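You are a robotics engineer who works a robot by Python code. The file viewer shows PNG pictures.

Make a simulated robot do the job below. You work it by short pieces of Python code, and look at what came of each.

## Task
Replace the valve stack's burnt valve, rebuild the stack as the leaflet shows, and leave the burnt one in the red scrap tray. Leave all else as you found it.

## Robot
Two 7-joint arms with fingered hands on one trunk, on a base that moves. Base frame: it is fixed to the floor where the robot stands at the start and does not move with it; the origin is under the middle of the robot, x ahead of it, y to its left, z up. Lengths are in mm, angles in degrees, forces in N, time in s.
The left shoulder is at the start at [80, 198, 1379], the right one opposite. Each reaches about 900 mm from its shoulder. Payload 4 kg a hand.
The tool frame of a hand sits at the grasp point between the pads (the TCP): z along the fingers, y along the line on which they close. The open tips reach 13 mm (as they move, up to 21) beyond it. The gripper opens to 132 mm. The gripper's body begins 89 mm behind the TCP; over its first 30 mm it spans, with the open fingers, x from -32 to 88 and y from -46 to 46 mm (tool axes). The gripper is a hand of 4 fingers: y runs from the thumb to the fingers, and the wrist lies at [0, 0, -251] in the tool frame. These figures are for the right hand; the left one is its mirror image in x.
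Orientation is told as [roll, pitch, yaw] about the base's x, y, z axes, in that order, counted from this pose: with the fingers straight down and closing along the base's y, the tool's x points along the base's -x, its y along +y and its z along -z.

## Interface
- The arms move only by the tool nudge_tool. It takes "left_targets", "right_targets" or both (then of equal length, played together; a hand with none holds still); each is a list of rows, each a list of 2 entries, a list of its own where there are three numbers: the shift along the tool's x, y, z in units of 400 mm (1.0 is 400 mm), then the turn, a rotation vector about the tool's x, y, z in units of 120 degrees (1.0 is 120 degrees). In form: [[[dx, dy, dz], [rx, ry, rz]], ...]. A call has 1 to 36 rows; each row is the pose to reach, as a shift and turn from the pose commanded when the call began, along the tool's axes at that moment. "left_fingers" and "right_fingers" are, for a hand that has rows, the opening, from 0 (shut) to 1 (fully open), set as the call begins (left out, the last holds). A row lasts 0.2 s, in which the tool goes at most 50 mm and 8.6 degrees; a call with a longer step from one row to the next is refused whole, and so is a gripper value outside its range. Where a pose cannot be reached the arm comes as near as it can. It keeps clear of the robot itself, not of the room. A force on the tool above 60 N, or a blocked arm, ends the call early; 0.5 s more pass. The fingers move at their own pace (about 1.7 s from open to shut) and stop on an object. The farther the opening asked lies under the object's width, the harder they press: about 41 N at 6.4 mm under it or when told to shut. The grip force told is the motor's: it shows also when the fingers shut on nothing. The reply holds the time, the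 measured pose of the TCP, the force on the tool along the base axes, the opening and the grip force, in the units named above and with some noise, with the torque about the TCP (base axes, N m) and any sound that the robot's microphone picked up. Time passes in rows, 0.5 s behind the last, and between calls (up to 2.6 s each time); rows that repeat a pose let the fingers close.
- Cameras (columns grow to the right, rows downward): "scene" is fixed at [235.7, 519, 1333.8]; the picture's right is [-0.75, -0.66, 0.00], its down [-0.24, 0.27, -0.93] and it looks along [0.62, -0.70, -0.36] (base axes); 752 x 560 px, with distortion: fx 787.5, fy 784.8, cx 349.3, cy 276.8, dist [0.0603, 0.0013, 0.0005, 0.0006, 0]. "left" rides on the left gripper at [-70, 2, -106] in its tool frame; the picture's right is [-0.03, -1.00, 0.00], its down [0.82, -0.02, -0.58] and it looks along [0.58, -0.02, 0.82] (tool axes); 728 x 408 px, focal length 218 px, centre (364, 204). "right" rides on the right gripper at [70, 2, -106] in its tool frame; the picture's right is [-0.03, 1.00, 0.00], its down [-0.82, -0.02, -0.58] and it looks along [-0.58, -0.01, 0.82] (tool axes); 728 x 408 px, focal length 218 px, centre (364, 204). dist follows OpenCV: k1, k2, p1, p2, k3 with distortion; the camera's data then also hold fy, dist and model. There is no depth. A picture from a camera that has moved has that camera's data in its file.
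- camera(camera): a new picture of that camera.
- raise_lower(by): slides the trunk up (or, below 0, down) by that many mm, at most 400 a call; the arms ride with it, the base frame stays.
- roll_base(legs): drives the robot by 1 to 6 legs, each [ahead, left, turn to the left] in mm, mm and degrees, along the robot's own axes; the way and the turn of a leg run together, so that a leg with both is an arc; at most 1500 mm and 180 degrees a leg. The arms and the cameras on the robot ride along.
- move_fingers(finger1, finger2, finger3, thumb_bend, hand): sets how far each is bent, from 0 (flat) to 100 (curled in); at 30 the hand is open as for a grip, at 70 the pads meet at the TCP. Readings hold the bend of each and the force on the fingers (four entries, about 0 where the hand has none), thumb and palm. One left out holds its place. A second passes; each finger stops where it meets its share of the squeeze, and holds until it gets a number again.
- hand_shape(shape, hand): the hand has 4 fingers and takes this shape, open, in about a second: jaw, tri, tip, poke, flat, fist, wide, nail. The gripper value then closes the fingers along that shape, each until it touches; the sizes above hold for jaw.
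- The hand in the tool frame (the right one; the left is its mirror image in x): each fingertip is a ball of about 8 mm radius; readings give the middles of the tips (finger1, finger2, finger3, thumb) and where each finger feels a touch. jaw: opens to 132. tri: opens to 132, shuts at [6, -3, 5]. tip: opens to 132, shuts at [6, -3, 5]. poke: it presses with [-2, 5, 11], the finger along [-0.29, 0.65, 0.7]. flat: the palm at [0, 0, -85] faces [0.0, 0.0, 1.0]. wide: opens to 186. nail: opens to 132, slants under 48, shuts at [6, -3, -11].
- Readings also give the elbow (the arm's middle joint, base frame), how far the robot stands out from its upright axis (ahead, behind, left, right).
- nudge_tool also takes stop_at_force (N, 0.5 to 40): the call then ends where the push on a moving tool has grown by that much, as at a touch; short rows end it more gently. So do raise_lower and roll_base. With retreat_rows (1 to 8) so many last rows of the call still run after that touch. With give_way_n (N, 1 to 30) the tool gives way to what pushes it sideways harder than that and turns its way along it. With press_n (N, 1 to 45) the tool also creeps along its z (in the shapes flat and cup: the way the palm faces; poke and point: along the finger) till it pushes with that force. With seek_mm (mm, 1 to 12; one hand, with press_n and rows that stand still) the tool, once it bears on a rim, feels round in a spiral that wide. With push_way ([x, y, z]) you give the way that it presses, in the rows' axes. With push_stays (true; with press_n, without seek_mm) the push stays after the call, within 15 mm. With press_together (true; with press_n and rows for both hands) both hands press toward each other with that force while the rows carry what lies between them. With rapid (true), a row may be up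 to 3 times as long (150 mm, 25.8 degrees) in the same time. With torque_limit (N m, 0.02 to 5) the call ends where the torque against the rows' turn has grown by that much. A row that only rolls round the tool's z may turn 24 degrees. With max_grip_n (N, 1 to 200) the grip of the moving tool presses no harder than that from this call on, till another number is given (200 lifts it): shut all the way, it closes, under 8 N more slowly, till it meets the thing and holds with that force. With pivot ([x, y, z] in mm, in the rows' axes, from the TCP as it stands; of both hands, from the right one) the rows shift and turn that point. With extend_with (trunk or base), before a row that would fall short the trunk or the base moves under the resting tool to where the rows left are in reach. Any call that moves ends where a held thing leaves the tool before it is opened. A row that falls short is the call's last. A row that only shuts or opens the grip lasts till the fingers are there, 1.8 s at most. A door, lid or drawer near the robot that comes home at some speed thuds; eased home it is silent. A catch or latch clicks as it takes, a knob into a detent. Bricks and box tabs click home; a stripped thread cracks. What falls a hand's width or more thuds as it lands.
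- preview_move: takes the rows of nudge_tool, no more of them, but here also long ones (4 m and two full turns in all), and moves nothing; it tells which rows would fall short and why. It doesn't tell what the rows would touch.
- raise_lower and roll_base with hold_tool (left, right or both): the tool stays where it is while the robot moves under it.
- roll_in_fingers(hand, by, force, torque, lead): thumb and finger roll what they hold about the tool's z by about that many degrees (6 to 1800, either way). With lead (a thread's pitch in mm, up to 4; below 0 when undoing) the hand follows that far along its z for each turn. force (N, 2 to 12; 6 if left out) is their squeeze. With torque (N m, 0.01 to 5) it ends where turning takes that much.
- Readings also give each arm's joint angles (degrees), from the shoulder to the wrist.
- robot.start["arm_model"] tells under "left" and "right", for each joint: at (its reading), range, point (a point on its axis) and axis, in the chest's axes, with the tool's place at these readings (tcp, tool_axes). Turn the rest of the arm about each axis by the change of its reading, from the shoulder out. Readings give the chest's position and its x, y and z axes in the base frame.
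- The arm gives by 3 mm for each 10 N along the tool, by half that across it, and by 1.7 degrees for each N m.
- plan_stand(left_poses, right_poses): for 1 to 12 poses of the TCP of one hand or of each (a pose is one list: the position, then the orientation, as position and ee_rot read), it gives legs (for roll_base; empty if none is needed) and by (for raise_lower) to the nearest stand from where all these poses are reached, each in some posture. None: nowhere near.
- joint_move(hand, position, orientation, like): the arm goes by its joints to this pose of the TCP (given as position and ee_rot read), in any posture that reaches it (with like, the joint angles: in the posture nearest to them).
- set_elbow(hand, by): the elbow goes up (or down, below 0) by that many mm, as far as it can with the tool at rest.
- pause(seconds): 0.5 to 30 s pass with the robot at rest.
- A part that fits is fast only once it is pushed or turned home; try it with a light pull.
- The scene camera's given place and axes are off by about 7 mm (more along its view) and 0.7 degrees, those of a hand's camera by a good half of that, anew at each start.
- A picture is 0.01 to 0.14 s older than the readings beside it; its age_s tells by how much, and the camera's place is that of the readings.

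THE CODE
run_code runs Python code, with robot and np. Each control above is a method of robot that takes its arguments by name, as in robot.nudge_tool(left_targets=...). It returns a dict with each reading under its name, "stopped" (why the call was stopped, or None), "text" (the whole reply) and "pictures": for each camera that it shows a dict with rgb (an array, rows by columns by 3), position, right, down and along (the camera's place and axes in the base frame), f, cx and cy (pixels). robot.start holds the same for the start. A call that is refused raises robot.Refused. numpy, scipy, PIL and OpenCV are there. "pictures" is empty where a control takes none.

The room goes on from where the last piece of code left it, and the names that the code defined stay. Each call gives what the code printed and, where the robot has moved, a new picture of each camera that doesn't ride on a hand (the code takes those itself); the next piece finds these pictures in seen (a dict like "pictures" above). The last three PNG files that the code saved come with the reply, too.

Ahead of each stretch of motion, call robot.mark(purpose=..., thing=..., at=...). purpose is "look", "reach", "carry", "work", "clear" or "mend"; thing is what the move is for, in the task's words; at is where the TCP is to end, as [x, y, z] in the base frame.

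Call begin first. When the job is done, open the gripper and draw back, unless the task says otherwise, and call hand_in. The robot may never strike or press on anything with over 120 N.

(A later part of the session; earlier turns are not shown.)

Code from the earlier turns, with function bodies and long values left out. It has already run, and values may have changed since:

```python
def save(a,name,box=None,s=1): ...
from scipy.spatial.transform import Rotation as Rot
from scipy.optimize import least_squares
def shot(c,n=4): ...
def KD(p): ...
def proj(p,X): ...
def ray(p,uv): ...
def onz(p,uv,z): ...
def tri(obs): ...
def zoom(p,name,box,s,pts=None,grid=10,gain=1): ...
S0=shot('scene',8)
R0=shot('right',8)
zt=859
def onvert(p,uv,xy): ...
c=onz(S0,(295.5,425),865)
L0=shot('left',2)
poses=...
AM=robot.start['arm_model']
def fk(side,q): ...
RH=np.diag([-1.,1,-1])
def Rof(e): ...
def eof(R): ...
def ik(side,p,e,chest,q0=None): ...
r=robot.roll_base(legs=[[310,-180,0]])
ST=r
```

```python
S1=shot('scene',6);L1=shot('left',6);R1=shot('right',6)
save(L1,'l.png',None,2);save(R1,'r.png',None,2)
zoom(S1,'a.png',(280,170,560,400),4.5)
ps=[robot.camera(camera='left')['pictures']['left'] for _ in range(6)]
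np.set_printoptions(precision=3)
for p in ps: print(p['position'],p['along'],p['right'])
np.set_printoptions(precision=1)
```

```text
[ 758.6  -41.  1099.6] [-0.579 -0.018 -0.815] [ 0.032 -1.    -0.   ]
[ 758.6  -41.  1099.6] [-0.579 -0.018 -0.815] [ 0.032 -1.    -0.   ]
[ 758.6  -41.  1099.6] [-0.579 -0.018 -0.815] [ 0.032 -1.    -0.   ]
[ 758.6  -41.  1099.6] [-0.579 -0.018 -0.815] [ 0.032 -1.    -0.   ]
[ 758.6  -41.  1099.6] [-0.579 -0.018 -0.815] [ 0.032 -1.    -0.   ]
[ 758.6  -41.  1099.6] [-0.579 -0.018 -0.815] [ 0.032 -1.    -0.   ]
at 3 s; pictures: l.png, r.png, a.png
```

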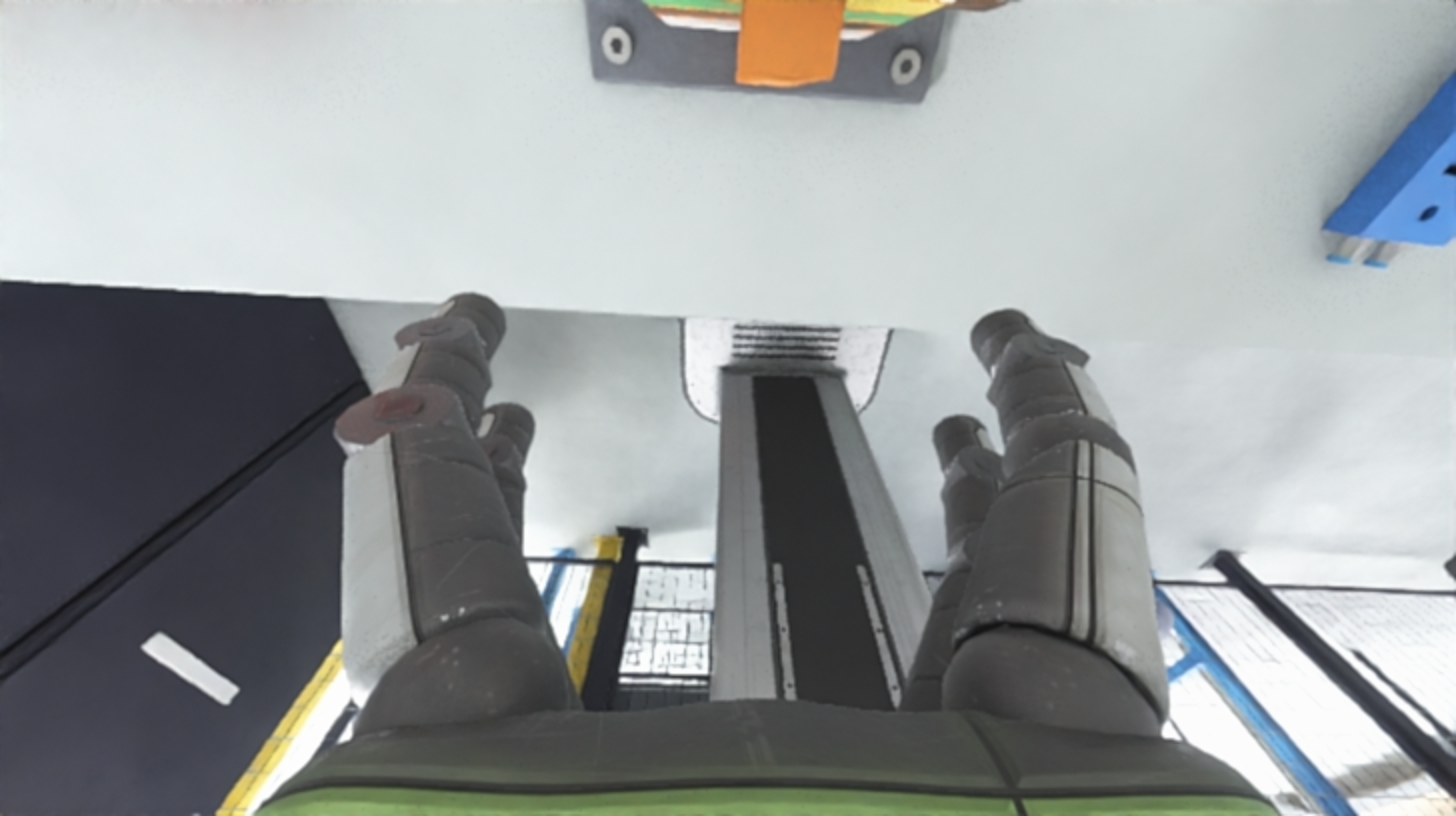

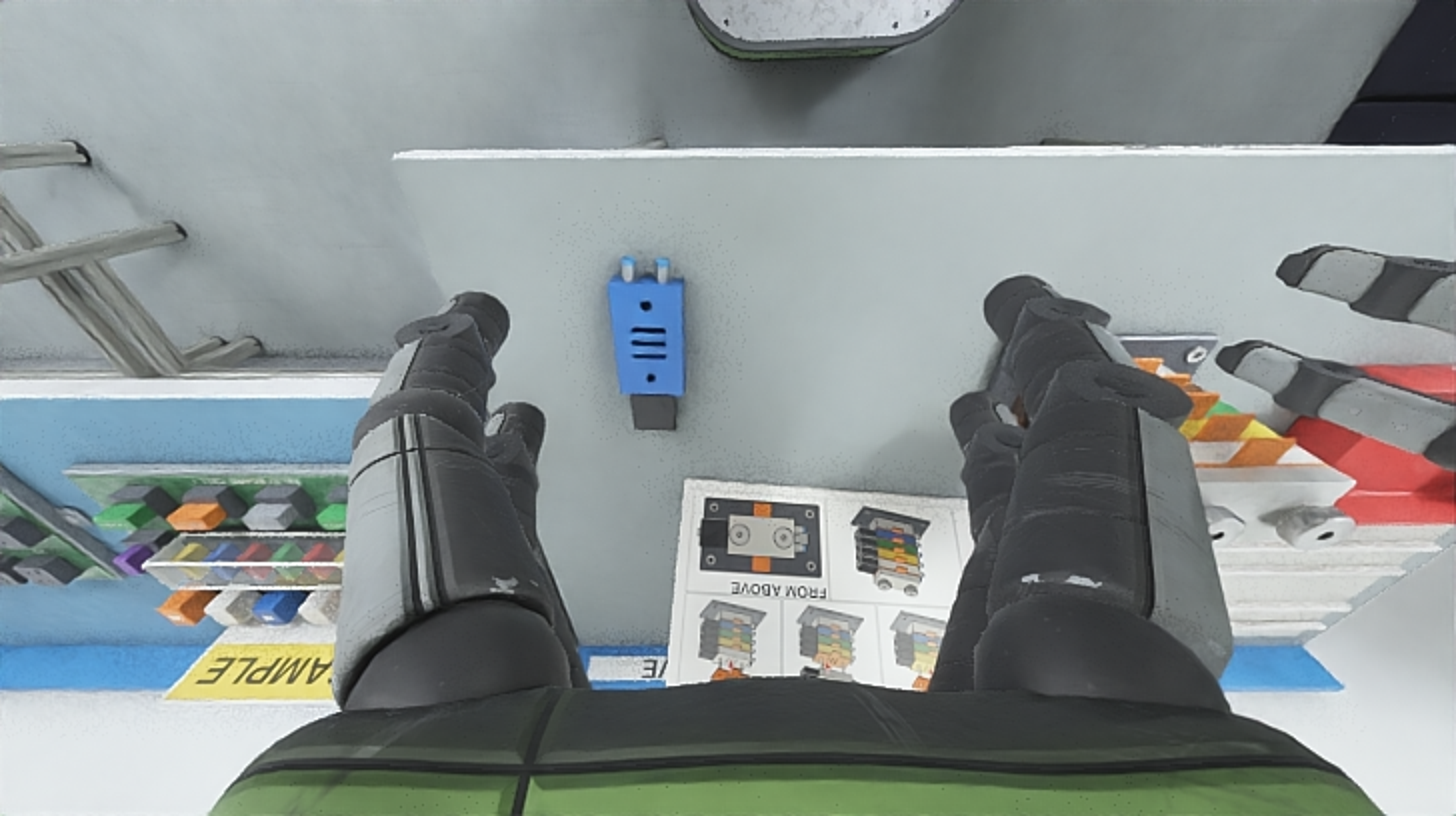

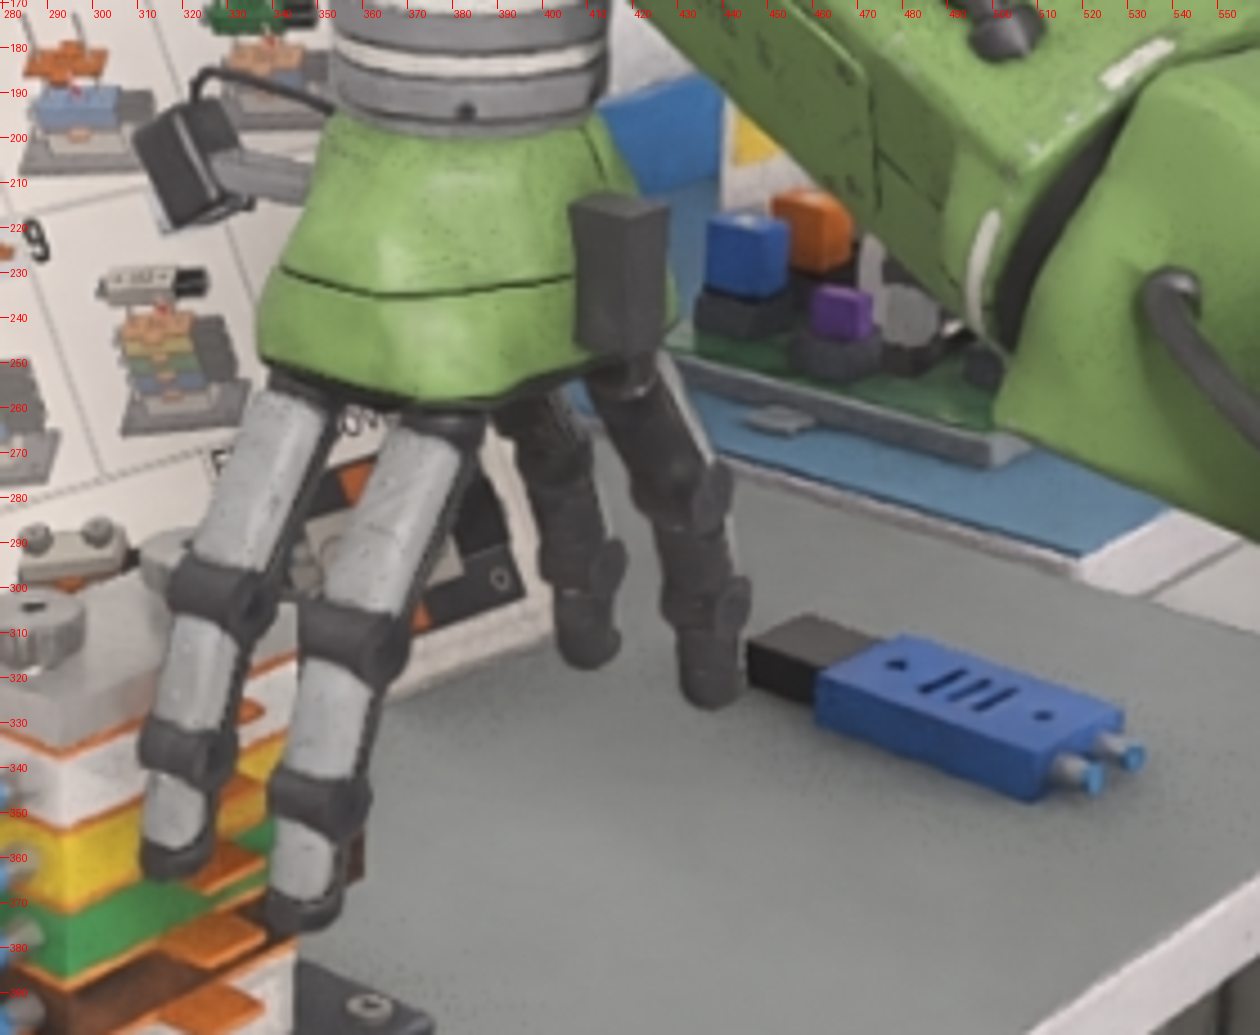

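```python
from scipy.spatial.transform import Slerp
LOG=[]
def upd(r):
    global ST
    ST=r; LOG.append(r); return r
def pose(side='left',r=None):
    r=r or ST
    return np.array(r[side+'_position'],float),Rof(r[side+'_ee_rot'])
def brief(r=None,side='left'):
    r=r or ST
    print('t',r['t'],'p',r[side+'_position'],'e',r[side+'_ee_rot'],'F',r[side+'_contact_force'],'T',r[side+'_ft_torque'],'w',r[side+'_width'],'g',r[side+'_finger_force'],'ff',r[side+'_finger forces'],'stop',r['stopped'])
    known=('t:','left_','right_','trunk','robot x','stands','chest')
    for l in r['text'].split('\n'):
        if not l.startswith(known): print('   >>',l)
def plan(p0,R0_,wps,blend=25,acc=450,wmax=40,n=None):
    """wps: list of (pos, euler or R or None, vmax mm/s). returns list of (p,R) at 0.2 s"""
    Ps=[np.array(p0,float)];Rs=[R0_];Vs=[]
    for p,e,v in wps:
        Ps.append(np.array(p,float)); Rs.append(Rs[-1] if e is None else (Rof(e) if np.ndim(e)==1 else e)); Vs.append(v)
    k=len(Ps)-1
    Ls=[max(np.linalg.norm(Ps[i+1]-Ps[i]),np.degrees(Rot.from_matrix(Rs[i+1]@Rs[i].T).magnitude())*.5,1e-3) for i in range(k)]
    cum=np.r_[0,np.cumsum(Ls)]; s=np.linspace(0,cum[-1],1500)
    lin=lambda s:np.array([np.interp(s,cum,[q[j] for q in Ps]) for j in range(3)]).T
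    X=lin(s)
    bl=blend if np.ndim(blend) else [blend]*(k-1)
    for i in range(1,k):
        b=min(bl[i-1],Ls[i-1]*.5,Ls[i]*.5)
        if b<=0: continue
        m=(s>cum[i]-b)&(s<cum[i]+b);u=((s[m]-cum[i]+b)/(2*b))[:,None]
        A=lin(np.array([cum[i]-b]))[0];B=lin(np.array([cum[i]+b]))[0]
        X[m]=(1-u)**2*A+2*u*(1-u)*Ps[i]+u*u*B
    sl=Slerp(cum,Rot.from_matrix(np.array(Rs)));Q=sl(np.clip(s,0,cum[-1]))
    ds=np.maximum(np.linalg.norm(np.diff(X,axis=0),axis=1),1e-9);da=np.degrees((Q[1:]*Q[:-1].inv()).magnitude())
    d=np.maximum(ds,da*.5)
    seg=np.clip(np.searchsorted(cum,(s[1:]+s[:-1])/2)-1,0,k-1)
    v=np.minimum(np.array(Vs,float)[seg],wmax*d/np.maximum(da,1e-9))
    vv=np.r_[8,np.minimum(v[1:],v[:-1]),8]
    for i in range(len(d)): vv[i+1]=min(vv[i+1],np.sqrt(vv[i]**2+2*acc*d[i]))
    for i in range(len(d)-1,-1,-1): vv[i]=min(vv[i],np.sqrt(vv[i+1]**2+2*acc*d[i]))
    T=np.r_[0,np.cumsum(2*d/(vv[1:]+vv[:-1]))]
    N=n or max(1,int(np.ceil(T[-1]/.2)))
    sr=np.interp(np.arange(1,N+1)*T[-1]/N,T,s)
    return [(np.array([np.interp(a,s,X[:,j]) for j in range(3)]),sl(min(a,cum[-1])).as_matrix()) for a in sr]
def torows(p0,R0_,tr):
    return [[list(R0_.T@(p-p0)/400),list(np.degrees(Rot.from_matrix(R0_.T@R).as_rotvec())/120)] for p,R in tr]
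def go(wps,fingers=None,blend=25,hold=0,frm=None,**kw):
    p0,R0_=frm or pose()
    tr=plan(p0,R0_,wps,blend); tr+=[tr[-1]]*hold
    a=dict(left_targets=torows(p0,R0_,tr))
    if fingers is not None: a['left_fingers']=float(fingers)
    r=upd(robot.nudge_tool(**a,**kw)); brief(r); return r
pl,Rl=pose('left');pr,Rr=pose('right')
tl=plan(pl,Rl,[([700,-35,1065],[0,0,35],200),([803,-21,1075],[0,0,90],200)],40)
trr=plan(pr,Rr,[([600,-590,1040],[0,0,-20],200)],n=len(tl))
print(len(tl))
print(robot.preview_move(left_targets=torows(pl,Rl,tl),right_targets=torows(pr,Rr,trr))['text'])
for p,R in tl: print(p,eof(R))
```

```text
12
left hand would fall short: row 4, 5, 6, 7, 8, 9, 10, 11 (row 4: joint 3, 6 at its end (1 is at the shoulder); short by 9.0 mm and 4.0 degrees; another posture of the arm reaches the last pose; with extend_with the robot looks for a place from which the rows are in reach)
right hand would fall short: row 5, 6, 7, 8, 9, 10, 11, 12 (row 5: the arm would meet the robot's body; short by 33.0 mm and 2.0 degrees; no clear posture reaches the last pose from here; it does with the base 71.0 mm ahead and 71.0 to the left; it does with the tool turned by [6.0, -14.0, 0.0] degrees about the base axes; with extend_with the robot looks for a place from which the rows are in reach)
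left fingertips at the last pose, as now bent (base frame): [[727.0, -2.0, 1071.0], [727.0, -38.0, 1071.0], [875.0, -38.0, 1071.0], [875.0, -2.0, 1071.0]]
right fingertips at the last pose, as now bent (base frame): [[606.0, -514.0, 1037.0], [640.0, -527.0, 1037.0], [589.0, -666.0, 1037.0], [555.0, -653.0, 1036.0]]
[ 689.2  -43.9 1002.5] [0.  0.2 5.2]
[ 692.1  -41.5 1019.2] [ 0.   0.1 13.2]
[ 695.2  -39.1 1035.6] [ 0.   0.1 21.1]
[ 701.1  -36.8 1049. ] [ 0.   0.  29.1]
[ 709.9  -34.5 1058.8] [ 0.  0. 37.]
[ 720.5  -32.5 1064.8] [ 0.  0. 45.]
[ 733.6  -30.4 1068.2] [ 0.   0.  52.9]
[ 748.4  -28.4 1069.7] [ 0.   0.  60.9]
[ 763.3  -26.4 1071.2] [ 0.   0.  68.8]
[ 778.3  -24.4 1072.6] [ 0.   0.  76.8]
[ 793.2  -22.3 1074. ] [ 0.   0.  84.7]
[ 803.  -21. 1075.] [ 0.  0. 90.]
at 3 s; pictures: scene
```

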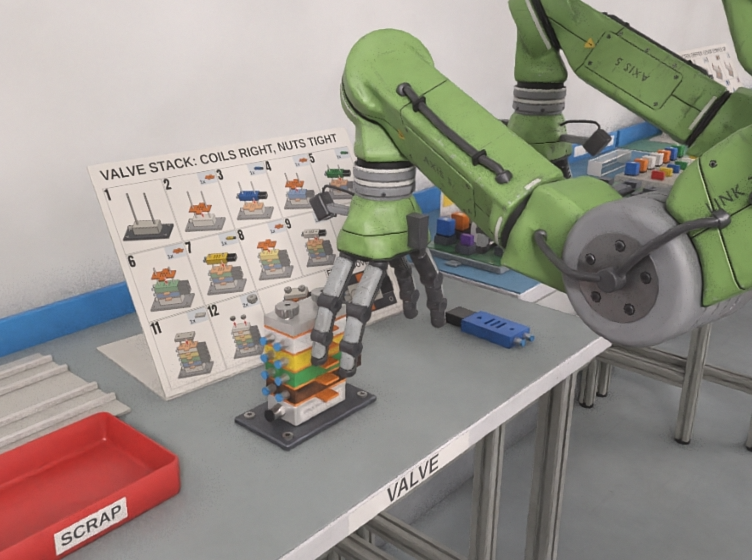

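```python
poses=[[803,-21,1000,0,0,90],[803,-49,1050,0,0,90],[740,-49,1030,0,0,90],[803,-49,895,0,0,90],[860,220,885,0,0,90],[755,-373,868,0,0,180],[700,90,868,0,0,90],[820,-225,868,0,0,90],[700,-220,868,0,0,90],[690,-60,868,0,0,90]]
for ch in [(324,-179,1380),(324,-179,1410)]:
  print(ch)
  for p in poses:
    q0=np.array(AM['left']['at']);q0[6]+=p[5]
    q,e=ik('left',np.array(p[:3]),p[3:],np.array(ch),q0);print(p,q,round(e,1),fk('left',q)[2][3]+ch)
tl=plan(pl,Rl,[([712,-38,1036],[0,0,25],200),([803,-21,1050],[0,0,90],200)],25)
for tgt,yw in [([640,-600,1020],-20),([660,-600,1030],-30),([620,-630,1010],-30)]:
    trr=plan(pr,Rr,[(tgt,[0,0,yw],200)],n=len(tl))
    print(len(tl),robot.preview_move(left_targets=torows(pl,Rl,tl),right_targets=torows(pr,Rr,trr))['text'])
for p,R in tl: print(p,eof(R))
```

```text
(324, -179, 1380)
[803, -21, 1000, 0, 0, 90] [ -5.7 -19.3  78.1  54.  119.4 148.5 -54.9] 0.0 [ 509.3    8.  1165.8]
[803, -49, 1050, 0, 0, 90] [ -9.6 -19.   89.7  45.3 112.4 156.7 -58. ] 0.0 [ 517.    -0.7 1200. ]
[740, -49, 1030, 0, 0, 90] [-11.4 -39.   94.1  60.3 114.  154.9 -54.6] 0.0 [ 454.5    8.2 1183.1]
[803, -49, 895, 0, 0, 90] [ -9.6 -14.7  58.4  57.7 135.1 126.7 -35.3] 0.0 [ 501.     2.  1121.4]
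[860, 220, 885, 0, 0, 90] [ 23.8  11.9  42.7  39.9 141.3 116.1 -62.5] 0.0 [ 579.    96.1 1148.1]
[755, -373, 868, 0, 0, 180] [-48.   23.2  29.2  38.2 144.3 110.4 102.3] 0.0 [ 550.8 -145.9 1152.1]
[700, 90, 868, 0, 0, 90] [ 13.5 -39.8  65.6  71.6 138.9 120.4 -54.6] 0.0 [ 401.2   18.2 1115.7]
[820, -225, 868, 0, 0, 90] [-30.3   8.6  40.5  45.2 141.4 115.9  -8.3] 0.0 [ 554.9  -70.2 1131.8]
[700, -220, 868, 0, 0, 90] [-38.8 -18.7  54.6  63.2 137.3 123.1  -3.9] 0.0 [ 460.7  -27.8 1106.4]
[690, -60, 868, 0, 0, 90] [-15.3 -39.8  62.3  75.9 137.9 122.1 -26.8] 0.0 [ 393.8   21.1 1109.9]
(324, -179, 1410)
[803, -21, 1000, 0, 0, 90] [ -5.7 -18.4  71.6  57.  124.  142.8 -50.4] 0.0 [ 505.7    8.4 1179.4]
[803, -49, 1050, 0, 0, 90] [ -9.6 -18.4  81.7  51.2 116.1 152.4 -54.3] 0.0 [ 514.5   -0.3 1207.7]
[740, -49, 1030, 0, 0, 90] [-11.4 -36.6  85.2  65.  117.8 150.5 -50.9] 0.0 [ 451.9    8.8 1191.6]
[803, -49, 895, 0, 0, 90] [ -9.6 -13.4  54.4  56.2 139.1 120.1 -31.3] 0.0 [ 500.     2.2 1143.8]
[860, 220, 885, 0, 0, 90] [ 23.8  13.8  37.9  38.4 144.6 109.7 -59.2] 0.0 [ 580.6   96.8 1171.4]
[755, -373, 868, 0, 0, 180] [-48.1  25.9  24.3  35.3 147.8 103.2 105.8] 0.0 [ 553.6 -149.  1179.3]
[700, 90, 868, 0, 0, 90] [ 13.5 -37.6  61.5  69.2 142.3 114.1 -51.2] 0.0 [ 401.8   18.3 1138.3]
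[820, -225, 868, 0, 0, 90] [-30.3  10.5  36.3  42.9 144.9 109.1  -4.8] 0.0 [ 556.6  -71.2 1156.7]
[700, -220, 868, 0, 0, 90] [-38.8 -17.3  51.2  60.6 141.3 116.2   0. ] 0.0 [ 460.6  -27.7 1130.7]
[690, -60, 868, 0, 0, 90] [-15.3 -37.9  58.9  73.  141.7 115.3 -23. ] 0.0 [ 394.    21.1 1133.9]
12 right hand would fall short: row 4, 5, 6, 7, 8, 9, 10, 11, 12 (row 4: the arm would meet the robot's body; short by 4.0 mm and 0.0 degrees; the last pose is in reach with the trunk moved by 50.0 mm; with extend_with the robot looks for a place from which the rows are in reach)
left fingertips at the last pose, as now bent (base frame): [[727.0, -2.0, 1046.0], [727.0, -38.0, 1046.0], [875.0, -38.0, 1046.0], [875.0, -2.0, 1046.0]]
right fingertips at the last pose, as now bent (base frame): [[646.0, -524.0, 1017.0], [680.0, -537.0, 1017.0], [629.0, -676.0, 1017.0], [596.0, -663.0, 1017.0]]
12 right hand would fall short: row 5, 6, 7, 8, 9, 10, 11, 12 (row 5: the arm would meet the robot's body; short by 33.0 mm and 4.0 degrees; another posture of the arm reaches the last pose; with extend_with the robot looks for a place from which the rows are in reach)
left fingertips at the last pose, as now bent (base frame): [[727.0, -2.0, 1046.0], [727.0, -38.0, 1046.0], [875.0, -38.0, 1046.0], [875.0, -2.0, 1046.0]]
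right fingertips at the last pose, as now bent (base frame): [[679.0, -527.0, 1027.0], [710.0, -545.0, 1027.0], [636.0, -673.0, 1027.0], [605.0, -655.0, 1027.0]]
12 right hand would fall short: row 4, 5, 6, 7, 8, 9, 10, 11, 12 (row 4: the arm would meet the robot's body; short by 14.0 mm and 1.0 degrees; another posture of the arm reaches the last pose; with extend_with the robot looks for a place from which the rows are in reach)
left fingertips at the last pose, as now bent (base frame): [[727.0, -2.0, 1046.0], [727.0, -38.0, 1046.0], [875.0, -38.0, 1046.0], [875.0, -2.0, 1046.0]]
right fingertips at the last pose, as now bent (base frame): [[639.0, -557.0, 1007.0], [671.0, -575.0, 1007.0], [596.0, -703.0, 1007.0], [565.0, -685.0, 1007.0]]
[ 692.3  -43.8 1001.1] [0.  0.2 5.3]
[ 700.2  -41.5 1015.1] [ 0.   0.1 13.2]
[ 709.5  -39.  1027.1] [ 0.   0.  21.1]
[ 719.1  -36.9 1034.1] [ 0.   0.  28.7]
[ 728.6  -34.9 1038. ] [ 0.   0.  36.6]
[ 739.3  -32.9 1040.2] [ 0.   0.  44.5]
[ 750.4  -30.8 1041.9] [ 0.   0.  52.4]
[ 761.4  -28.8 1043.6] [ 0.   0.  60.3]
[ 772.5  -26.7 1045.3] [ 0.   0.  68.2]
[ 783.5  -24.6 1047. ] [ 0.   0.  76.1]
[ 794.6  -22.6 1048.7] [ 0.  0. 84.]
[ 803.  -21. 1050.] [ 0.  0. 90.]
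at 3 s; pictures: scene
```

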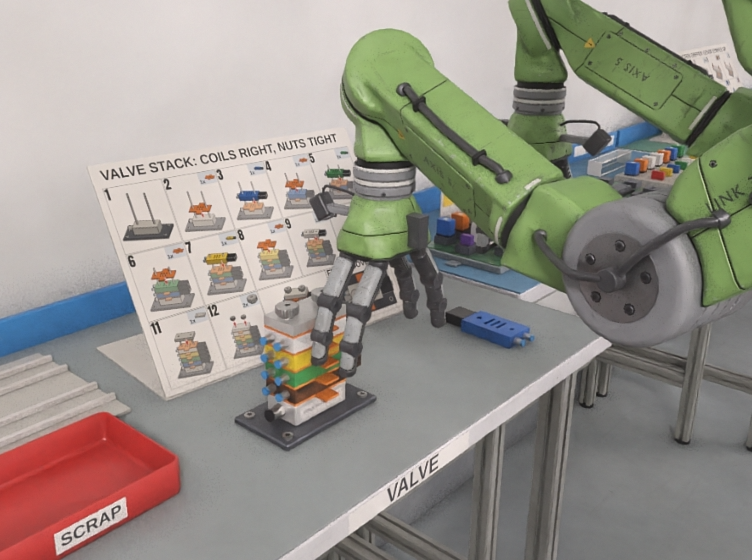

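```python
robot.mark(purpose='reach',thing='left nut',at=[803,-21,1055])
upd(robot.raise_lower(by=30)); brief()
L2=shot('left',4);S2=shot('scene',3)
pl,Rl=pose('left');pr,Rr=pose('right')
tl=plan(pl,Rl,[([720,-38,1048],[0,0,25],200),([803,-21,1055],[0,0,90],200)],25)
for tgt,yw in [([650,-610,1020],-35),([690,-620,1020],-35),([700,-620,1010],-35),([720,-620,1010],-30)]:
    trr=plan(pr,Rr,[(tgt,[0,0,yw],200)],n=len(tl))
    t=robot.preview_move(left_targets=torows(pl,Rl,tl),right_targets=torows(pr,Rr,trr))['text'];print(tgt,t)
    if 'short' not in t:
        upd(robot.nudge_tool(left_targets=torows(pl,Rl,tl),right_targets=torows(pr,Rr,trr),left_fingers=0.45)); brief(); brief(side='right')
        L3=shot('left',6);save(L3,'l.png',None,2);ST3=ST
        break
```

```text
t 3.9 p [685.1, -45.5, 1022.5] e [0.1, 0.0, 0.4] F [-0.7, 0.5, 0.2] T [-0.01, 0.03, 0.04] w 131.8 g 0.0 ff [0.0, 0.1, 0.0, 0.0, 0.0, 0.1] stop None
[650, -610, 1020] right hand would fall short: row 4, 5, 6, 7, 8, 9, 10, 11, 12 (row 4: the arm would meet the robot's body; short by 7.0 mm and 1.0 degrees; another posture of the arm reaches the last pose; with extend_with the robot looks for a place from which the rows are in reach)
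left fingertips at the last pose, as now bent (base frame): [[729.0, -2.0, 1051.0], [729.0, -38.0, 1051.0], [877.0, -38.0, 1051.0], [877.0, -2.0, 1050.0]]
right fingertips at the last pose, as now bent (base frame): [[677.0, -539.0, 1017.0], [707.0, -560.0, 1017.0], [622.0, -681.0, 1017.0], [592.0, -660.0, 1017.0]]
[690, -620, 1020] right hand would fall short: row 4, 5, 6, 7, 8, 9, 10, 11, 12 (row 4: the arm would meet the robot's body; short by 8.0 mm and 1.0 degrees; another posture of the arm reaches the last pose; with extend_with the robot looks for a place from which the rows are in reach)
left fingertips at the last pose, as now bent (base frame): [[729.0, -2.0, 1051.0], [729.0, -38.0, 1051.0], [877.0, -38.0, 1051.0], [877.0, -2.0, 1050.0]]
right fingertips at the last pose, as now bent (base frame): [[717.0, -549.0, 1017.0], [747.0, -570.0, 1017.0], [662.0, -691.0, 1017.0], [632.0, -670.0, 1017.0]]
[700, -620, 1010] right hand would fall short: row 4, 5, 6, 7, 8, 9, 10, 11, 12 (row 4: the arm would meet the robot's body; short by 7.0 mm and 1.0 degrees; another posture of the arm reaches the last pose; with extend_with the robot looks for a place from which the rows are in reach)
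left fingertips at the last pose, as now bent (base frame): [[729.0, -2.0, 1051.0], [729.0, -38.0, 1051.0], [877.0, -38.0, 1051.0], [877.0, -2.0, 1050.0]]
right fingertips at the last pose, as now bent (base frame): [[727.0, -549.0, 1007.0], [757.0, -570.0, 1007.0], [672.0, -691.0, 1007.0], [642.0, -670.0, 1007.0]]
[720, -620, 1010] right hand would fall short: row 4, 5, 6, 7, 8, 9, 10, 11, 12 (row 4: the arm would meet the robot's body; short by 7.0 mm and 1.0 degrees; another posture of the arm reaches the last pose; with extend_with the robot looks for a place from which the rows are in reach)
left fingertips at the last pose, as now bent (base frame): [[729.0, -2.0, 1051.0], [729.0, -38.0, 1051.0], [877.0, -38.0, 1051.0], [877.0, -2.0, 1050.0]]
right fingertips at the last pose, as now bent (base frame): [[741.0, -547.0, 1007.0], [772.0, -565.0, 1007.0], [698.0, -693.0, 1007.0], [667.0, -675.0, 1007.0]]
at 4 s; pictures: scene
```

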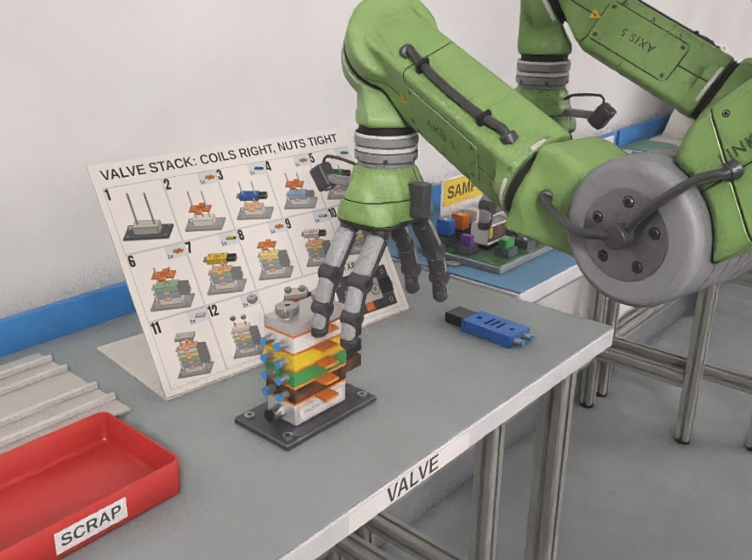

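```python
for via,tgt,yw in [([735,-410,1040],[680,-620,1010],-35),([760,-400,1040],[700,-630,1010],-35),([780,-380,1040],[730,-640,1010],-35),([800,-380,1040],[760,-640,1020],-35)]:
    trr=plan(pr,Rr,[(via,[0,0,yw/3],200),(tgt,[0,0,yw],200)],60,n=len(tl))
    t=robot.preview_move(left_targets=torows(pl,Rl,tl),right_targets=torows(pr,Rr,trr))['text'];print(tgt,t)
    if 'would fall short' not in t:
        upd(robot.nudge_tool(left_targets=torows(pl,Rl,tl),right_targets=torows(pr,Rr,trr),left_fingers=0.45)); brief(); brief(side='right')
        L3=shot('left',6);save(L3,'l.png',None,2);ST3=ST
        break
```

```text
[680, -620, 1010] right hand would fall short: row 5 (row 5: the arm would meet the robot's body; short by 24.0 mm and 3.0 degrees; another posture of the arm reaches the last pose; with extend_with the robot looks for a place from which the rows are in reach)
left fingertips at the last pose, as now bent (base frame): [[729.0, -2.0, 1051.0], [729.0, -38.0, 1051.0], [877.0, -38.0, 1051.0], [877.0, -2.0, 1050.0]]
right fingertips at the last pose, as now bent (base frame): [[707.0, -549.0, 1007.0], [737.0, -570.0, 1007.0], [652.0, -691.0, 1007.0], [622.0, -670.0, 1007.0]]
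[700, -630, 1010] every row is in reach
left fingertips at the last pose, as now bent (base frame): [[729.0, -2.0, 1051.0], [729.0, -38.0, 1051.0], [877.0, -38.0, 1051.0], [877.0, -2.0, 1050.0]]
right fingertips at the last pose, as now bent (base frame): [[727.0, -559.0, 1007.0], [757.0, -580.0, 1007.0], [672.0, -701.0, 1007.0], [642.0, -680.0, 1007.0]]
t 7.3 p [802.8, -20.9, 1055.1] e [0.0, 0.3, 90.1] F [0.3, 0.2, 0.4] T [0.0, 0.01, -0.01] w 58.9 g 0.1 ff [0.0, 0.0, 0.0, 0.0, 0.1, 0.0] stop None
   >> left joints allow a turn about the tool's z of: [120.0, -240.0]
   >> right joints allow a turn about the tool's z of: [160.0, -210.0]
t 7.3 p [700.0, -629.9, 1013.5] e [0.0, -0.1, -34.9] F [0.4, 0.4, 1.1] T [-0.01, 0.0, -0.01] w 131.6 g 0.0 ff [0.1, 0.1, 0.0, 0.0, 0.1, 0.0] stop None
   >> left joints allow a turn about the tool's z of: [120.0, -240.0]
   >> right joints allow a turn about the tool's z of: [160.0, -210.0]
at 7 s; pictures: scene, l.png
```

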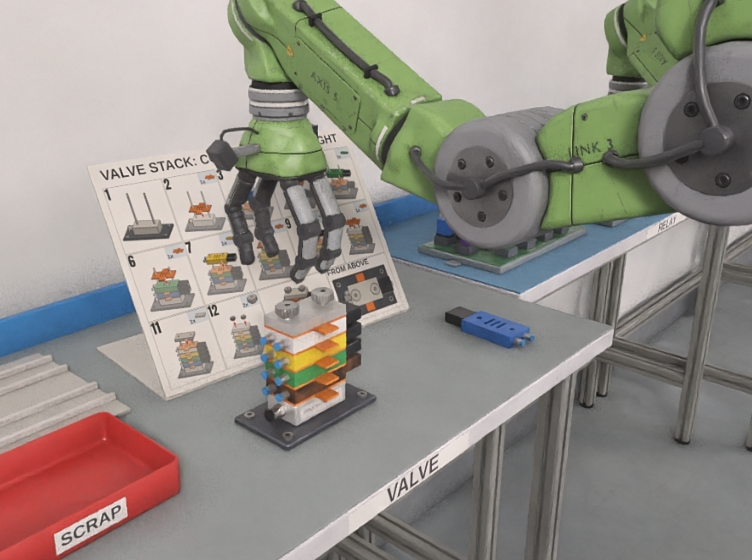

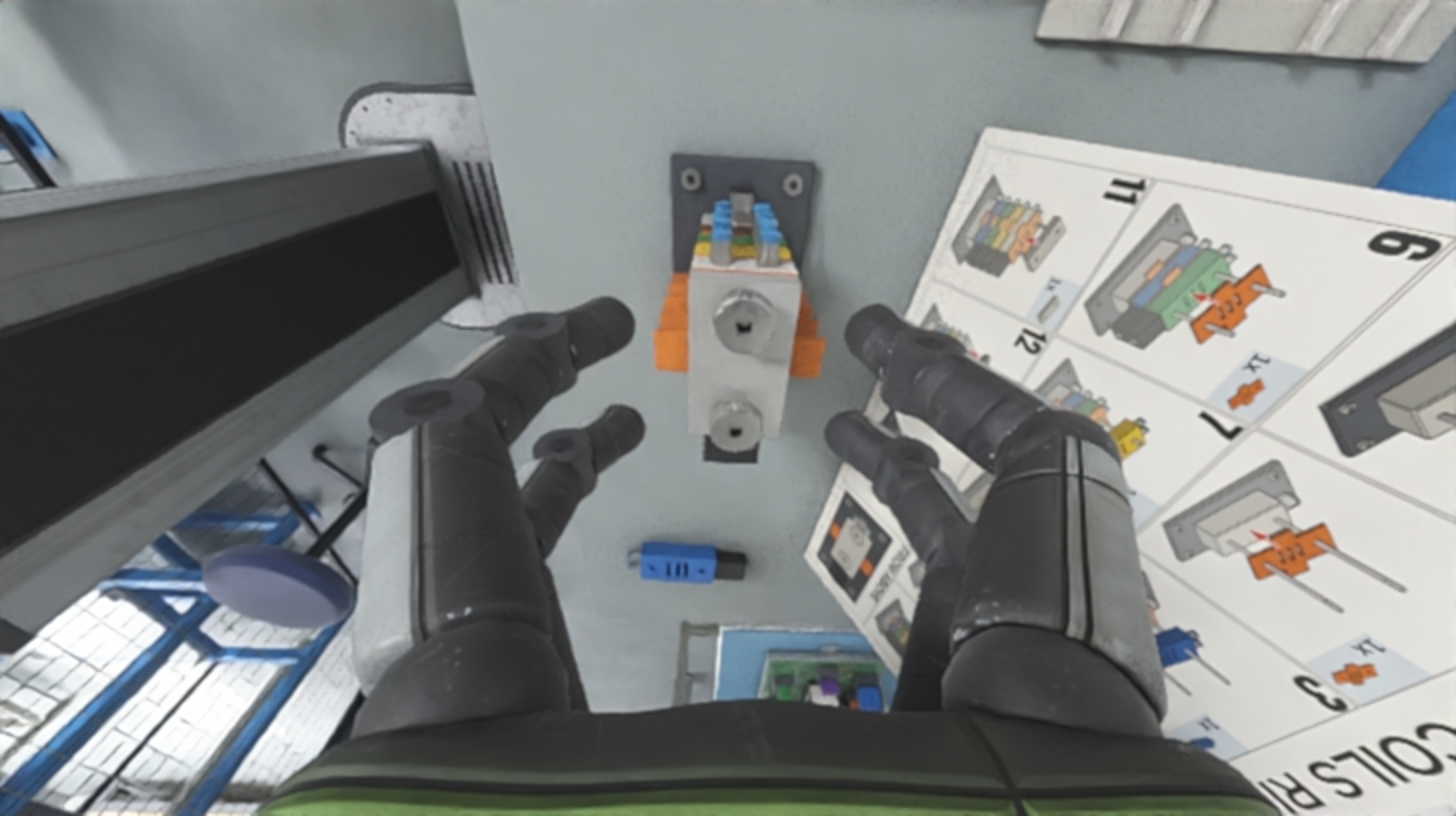

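```python
S3=shot('scene',6)
print(ST['left_fingertips'])
def tipsW(r):
    p,R=pose('left',r);return np.array(r['left_fingertips'])@R.T+p
print(proj(L3,tipsW(ST3)))
zoom(L3,'a.png',(285,65,455,240),7,proj(L3,tipsW(ST3)))
zoom(S3,'b.png',(215,180,365,345),7,proj(S3,tipsW(ST3)))
zoom(L2,'c.png',(280,0,480,90),7)
```

```text
[[-17.4, 37.5, 5.9], [18.6, 37.3, 6.1], [17.7, -37.1, 5.9], [-18.5, -37.4, 4.5]]
[[300.8 165. ]
 [308.9 214.6]
 [420.5 215.8]
 [432.7 167.2]]
at 7 s; pictures: a.png, b.png, c.png
```

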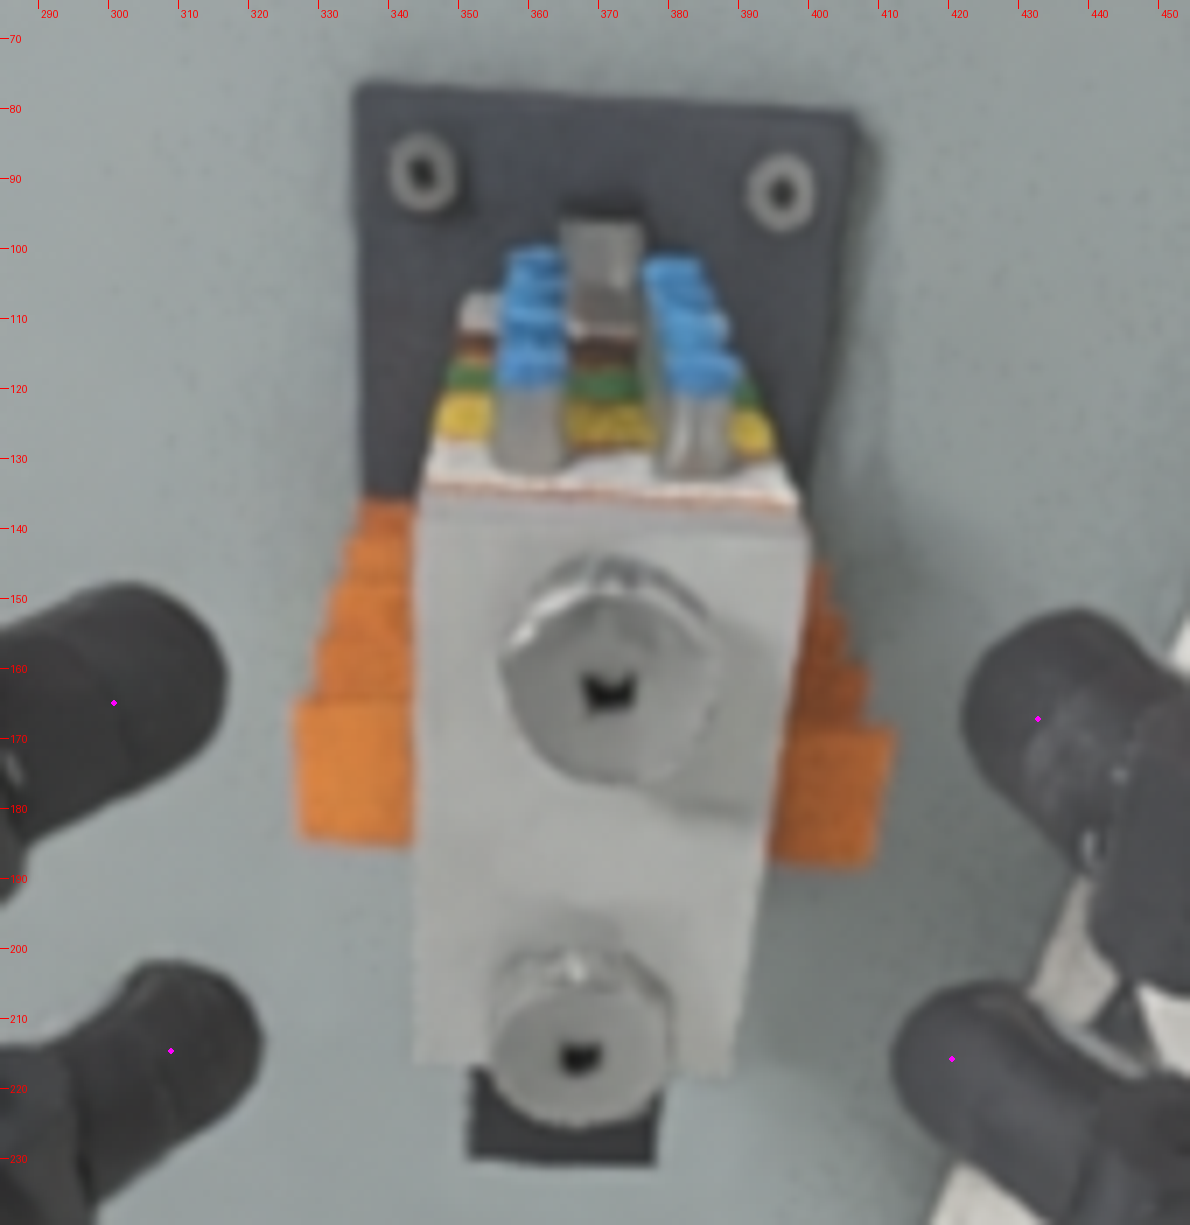

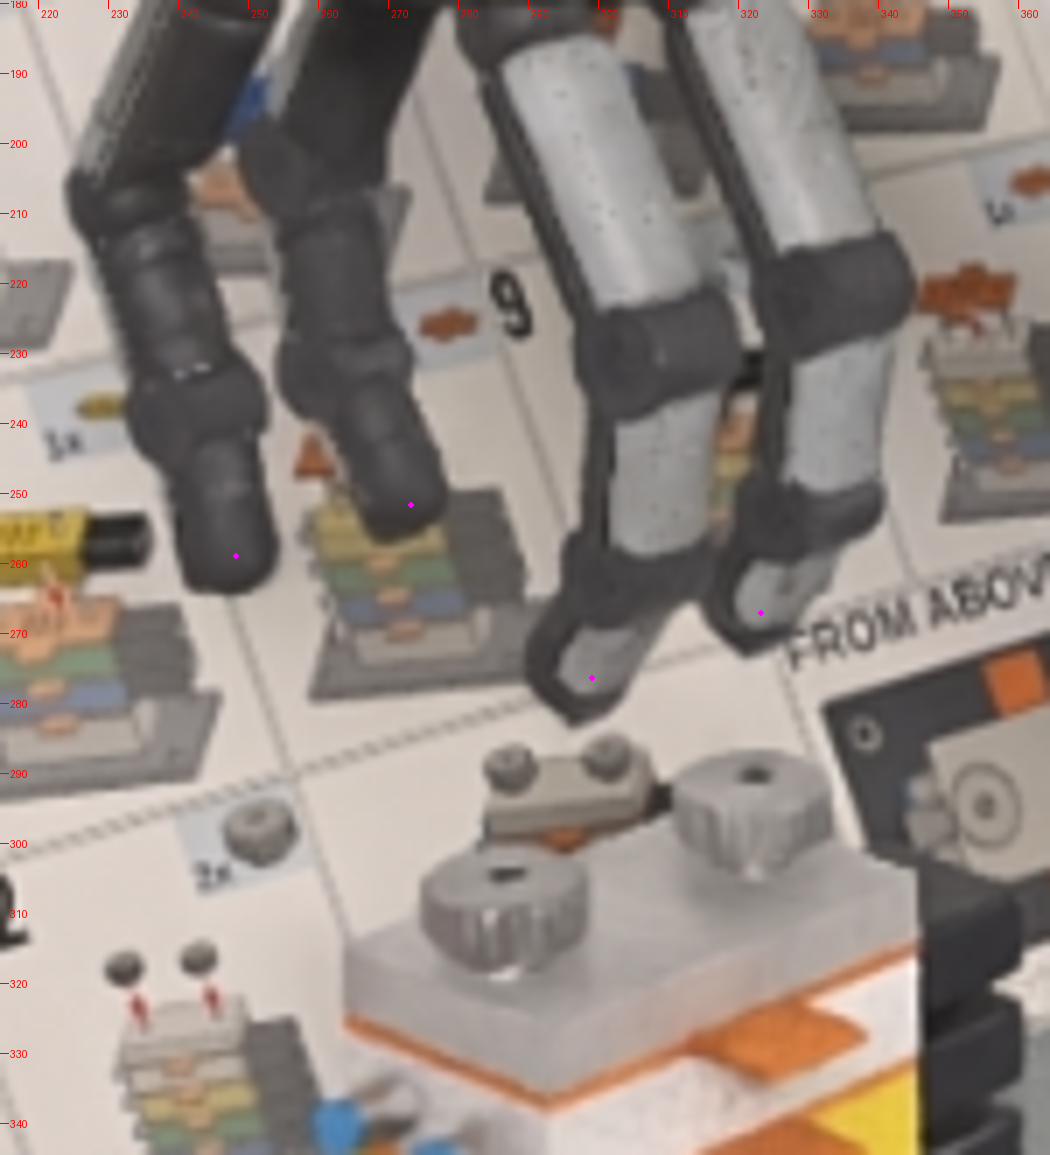

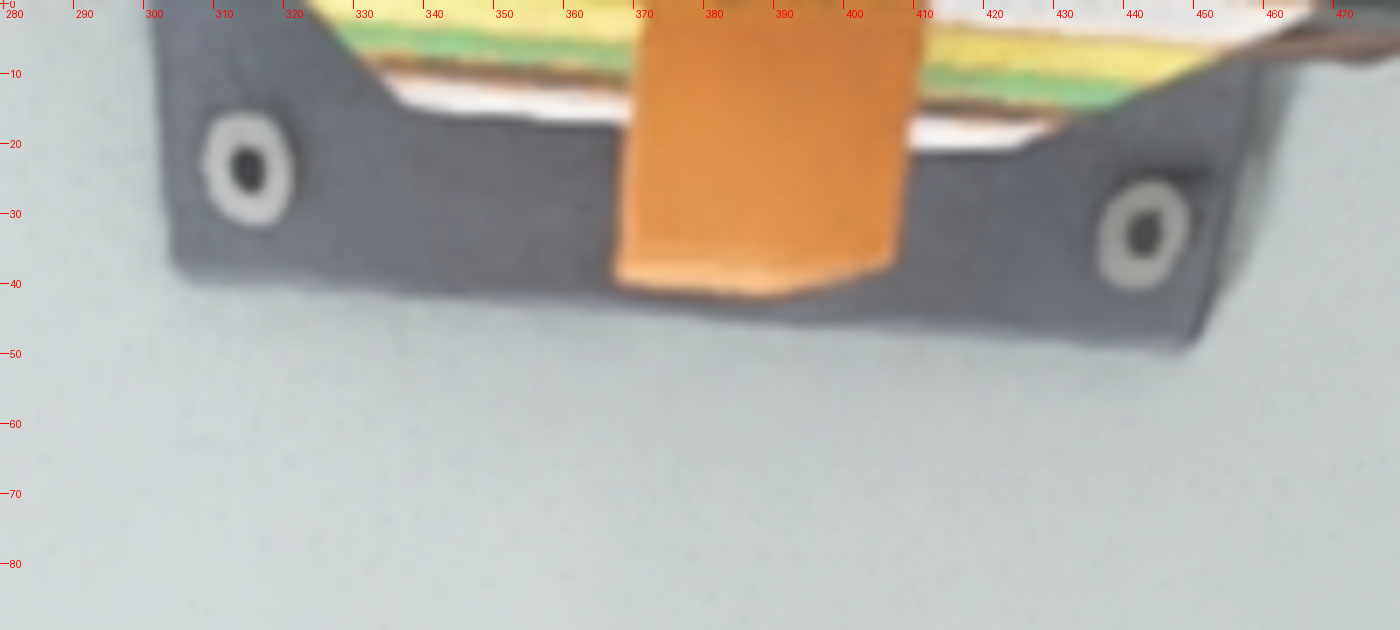

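```python
def blob(p,uv,r=4,dark=True,it=3):
    g=p['rgb'].astype(float).mean(2); u,v=uv
    yy,xx=np.mgrid[0:g.shape[0],0:g.shape[1]]
    for _ in range(it):
        m=(xx-u)**2+(yy-v)**2<=r*r; val=g[m]*(1 if dark else -1)
        th=(val.min()+np.percentile(val,80))/2; w=np.clip(th-val,0,None)
        u,v=(w*xx[m]).sum()/w.sum(),(w*yy[m]).sum()/w.sum()
    return (round(u,2),round(v,2))
V={'S':(S3,'scene'),'L1':(L1,'left'),'L2':(L2,'left'),'L3':(L3,'left'),'R0':(R0,'right'),'R1':(R1,'right')}
OBS=[]
def add(name,view,uv,r=0,sig=.5):
    if r: uv=blob(V[view][0],uv,r)
    OBS.append((name,view,np.array(uv,float),sig)); 
add('sFL','S',(287,434.5),2.2);add('sFL','L1',(308.5,22.5),4);add('sFL','L2',(315,23.8),4);add('sFL','L3',(344.8,89.2),3);add('sFL','R0',(439.5,301.7),0,1);add('sFL','R1',(598,177),0,1)
add('sFR','S',(361.5,393),2.2);add('sFR','L1',(452.5,32.5),4);add('sFR','L2',(443,33),4);add('sFR','R0',(386,301.5),0,1)
add('sBL','S',(249,413.7),2.2);add('sBL','L3',(396,92),3)
add('n1','S',(286.9,304.5),3);add('n1','L3',(371.5,163.3),6);add('n1','R1',(663,265),4,1)
add('n2','S',(322.3,290.3),3);add('n2','L3',(367.3,215.5),5);add('n2','R1',(611,264),3,1)
add('bh1','S',(478.5,317),3);add('bh1','R1',(325.5,189),4);add('bh1','L3',(351,284),2.5,1)
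add('bh2','S',(511,328.5),3);add('bh2','R1',(323,152.5),4);add('bh2','L3',(326,284),2.5,1);add('bh2','L1',(714,106),6,1)
add('tabFL','S',(324.3,332.7),0,1);add('tabFL','L3',(326.2,165),0,.7);add('tabFR','S',(338,326.5),0,1);add('tabFR','L3',(327.3,184.7),0,.7)
add('cFL','S',(293,324),0,1);add('cFL','L3',(343.7,138.5),0,1);add('cBL','S',(263.7,314.2),0,1);add('cBL','L3',(400.3,141.5),0,1);add('cFR','S',(345.5,303.7),0,1);add('cFR','L3',(343.7,216.5),0,1)
add('lfL','S',(167,399),0,1.5);add('lfL','L3',(493,64),0,1.5);add('lfR','S',(409,308),0,1.5);add('lfR','L3',(402,277),0,1.5);add('lfR','R1',(343,240),0,1.5)
FIX={}
for i,(a,b) in enumerate(zip([(302.5,162.5),(310.5,213),(423,215.5),(436,165.5)],[(297,275.5),(322,266),(271.5,250.5),(247,257.5)])):
    FIX['t3_%d'%i]=tipsW(ST3)[i];add('t3_%d'%i,'L3',a,0,1.2);add('t3_%d'%i,'S',b,0,1.0)
def corr(p,x):
    q=dict(p);A=np.array([p['right'],p['down'],p['along']]).T
    q['position']=p['position']+A@x[:3];B=A@Rot.from_rotvec(np.radians(x[3:6])).as_matrix()
    q['right'],q['down'],q['along']=B.T;return q
CAL={c:np.zeros(6) for c in ['scene','left','right']};PT={}
def bundle(verbose=True):
    names=sorted({o[0] for o in OBS}-set(FIX));vs=[v for v in V if v!='S']
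    for n in names:
        if n not in PT: PT[n]=tri([(corr(V[o[1]][0],CAL[V[o[1]][1]]),o[2]) for o in OBS if o[0]==n])[0]
    cs=list(CAL);x0=np.r_[np.concatenate([CAL[c] for c in cs]),np.zeros(6*len(vs)),np.concatenate([PT[n] for n in names])]
    def f(x,show=False):
        C={c:x[6*i:6*i+6] for i,c in enumerate(cs)};D={v:x[18+6*i:24+6*i] for i,v in enumerate(vs)};D['S']=np.zeros(6)
        X=dict(zip(names,x[18+6*len(vs):].reshape(-1,3)));X.update(FIX)
        cam={v:corr(V[v][0],C[V[v][1]]+D[v]) for v in V};res=[]
        for n,v,uv,s in OBS:
            e=proj(cam[v],X[n])[0]-uv;res+=list(e/s)
            if show and np.linalg.norm(e)>1.5*s: print(n,v,uv,e)
        res+=list(C['scene']/[5,5,8,.5,.5,.5])+list(C['left']/[2.5,2.5,3,.3,.3,.3])+list(C['right']/[2.5,2.5,3,.3,.3,.3])
        for v in vs: res+=list(D[v]/(np.array([.3,.3,.3,.08,.08,.08])*(8 if v=='R0' else 3 if v=='R1' else 1)))
        if show: CAL.update(C);PT.update({n:X[n] for n in names})
        return np.array(res)
    s=least_squares(f,x0,loss='soft_l1');f(s.x,True)
    if verbose:
        for c in cs: print(c,np.round(CAL[c],2).tolist())
        for n in names: print(n,PT[n])
    print('cost',s.cost)
bundle()
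```

```text
scene [-0.32, -1.92, -10.01, -0.24, 0.18, 0.02]
left [-1.06, 0.95, 0.35, 0.11, -0.22, -0.33]
right [-1.16, 4.02, 4.08, -0.01, -0.11, 0.3]
bh1 [ 779.2 -385.6  868.8]
bh2 [ 723.9 -381.7  869.1]
cBL [829.9 -12.6 983.2]
cFL [782.4 -10.7 986. ]
cFR [780.4 -94.5 983.6]
lfL [951.6  39.9 852.5]
lfR [ 895.3 -370.4  855.3]
n1 [806.  -26.6 997.5]
n2 [804.4 -81.6 997.6]
sBL [838.3   7.7 862.1]
sFL [774.5   9.  861.8]
sFR [ 771.7 -114.6  861.9]
tabFL [764.  -41.6 971. ]
tabFR [763.5 -63.5 971.1]
cost 10.638450694827789
at 7 s; pictures: none, as the robot has not moved
```

```python
upd(robot.hand_shape(shape='tip',hand='left'));brief();print(ST['left_fingertips'],ST['left_bend'])
L4=shot('left',4);ST4=ST;S4=shot('scene',4)
def C(p,c='left'): return corr(p,CAL[c])
zoom(L4,'l.png',(150,60,600,380),3,proj(C(L4),tipsW(ST)),grid=20)
zoom(S4,'b.png',(190,130,390,345),5,proj(C(S4,'scene'),tipsW(ST)))
```

```text
t 8.2 p [802.7, -20.8, 1055.3] e [0.0, 0.3, 90.1] F [-0.3, 0.1, -0.5] T [0.0, 0.03, -0.01] w 125.0 g 0.0 ff [0.0, 0.0, 0.0, 0.0, 0.1, 0.0] stop None
[[-17.2, 73.7, 6.0], [17.5, 72.4, 5.6], [17.7, -72.7, 6.4], [-18.0, -72.6, 6.1]] [31.0, 31.0, 31.0, 33.0]
at 8 s; pictures: scene, l.png, b.png
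```

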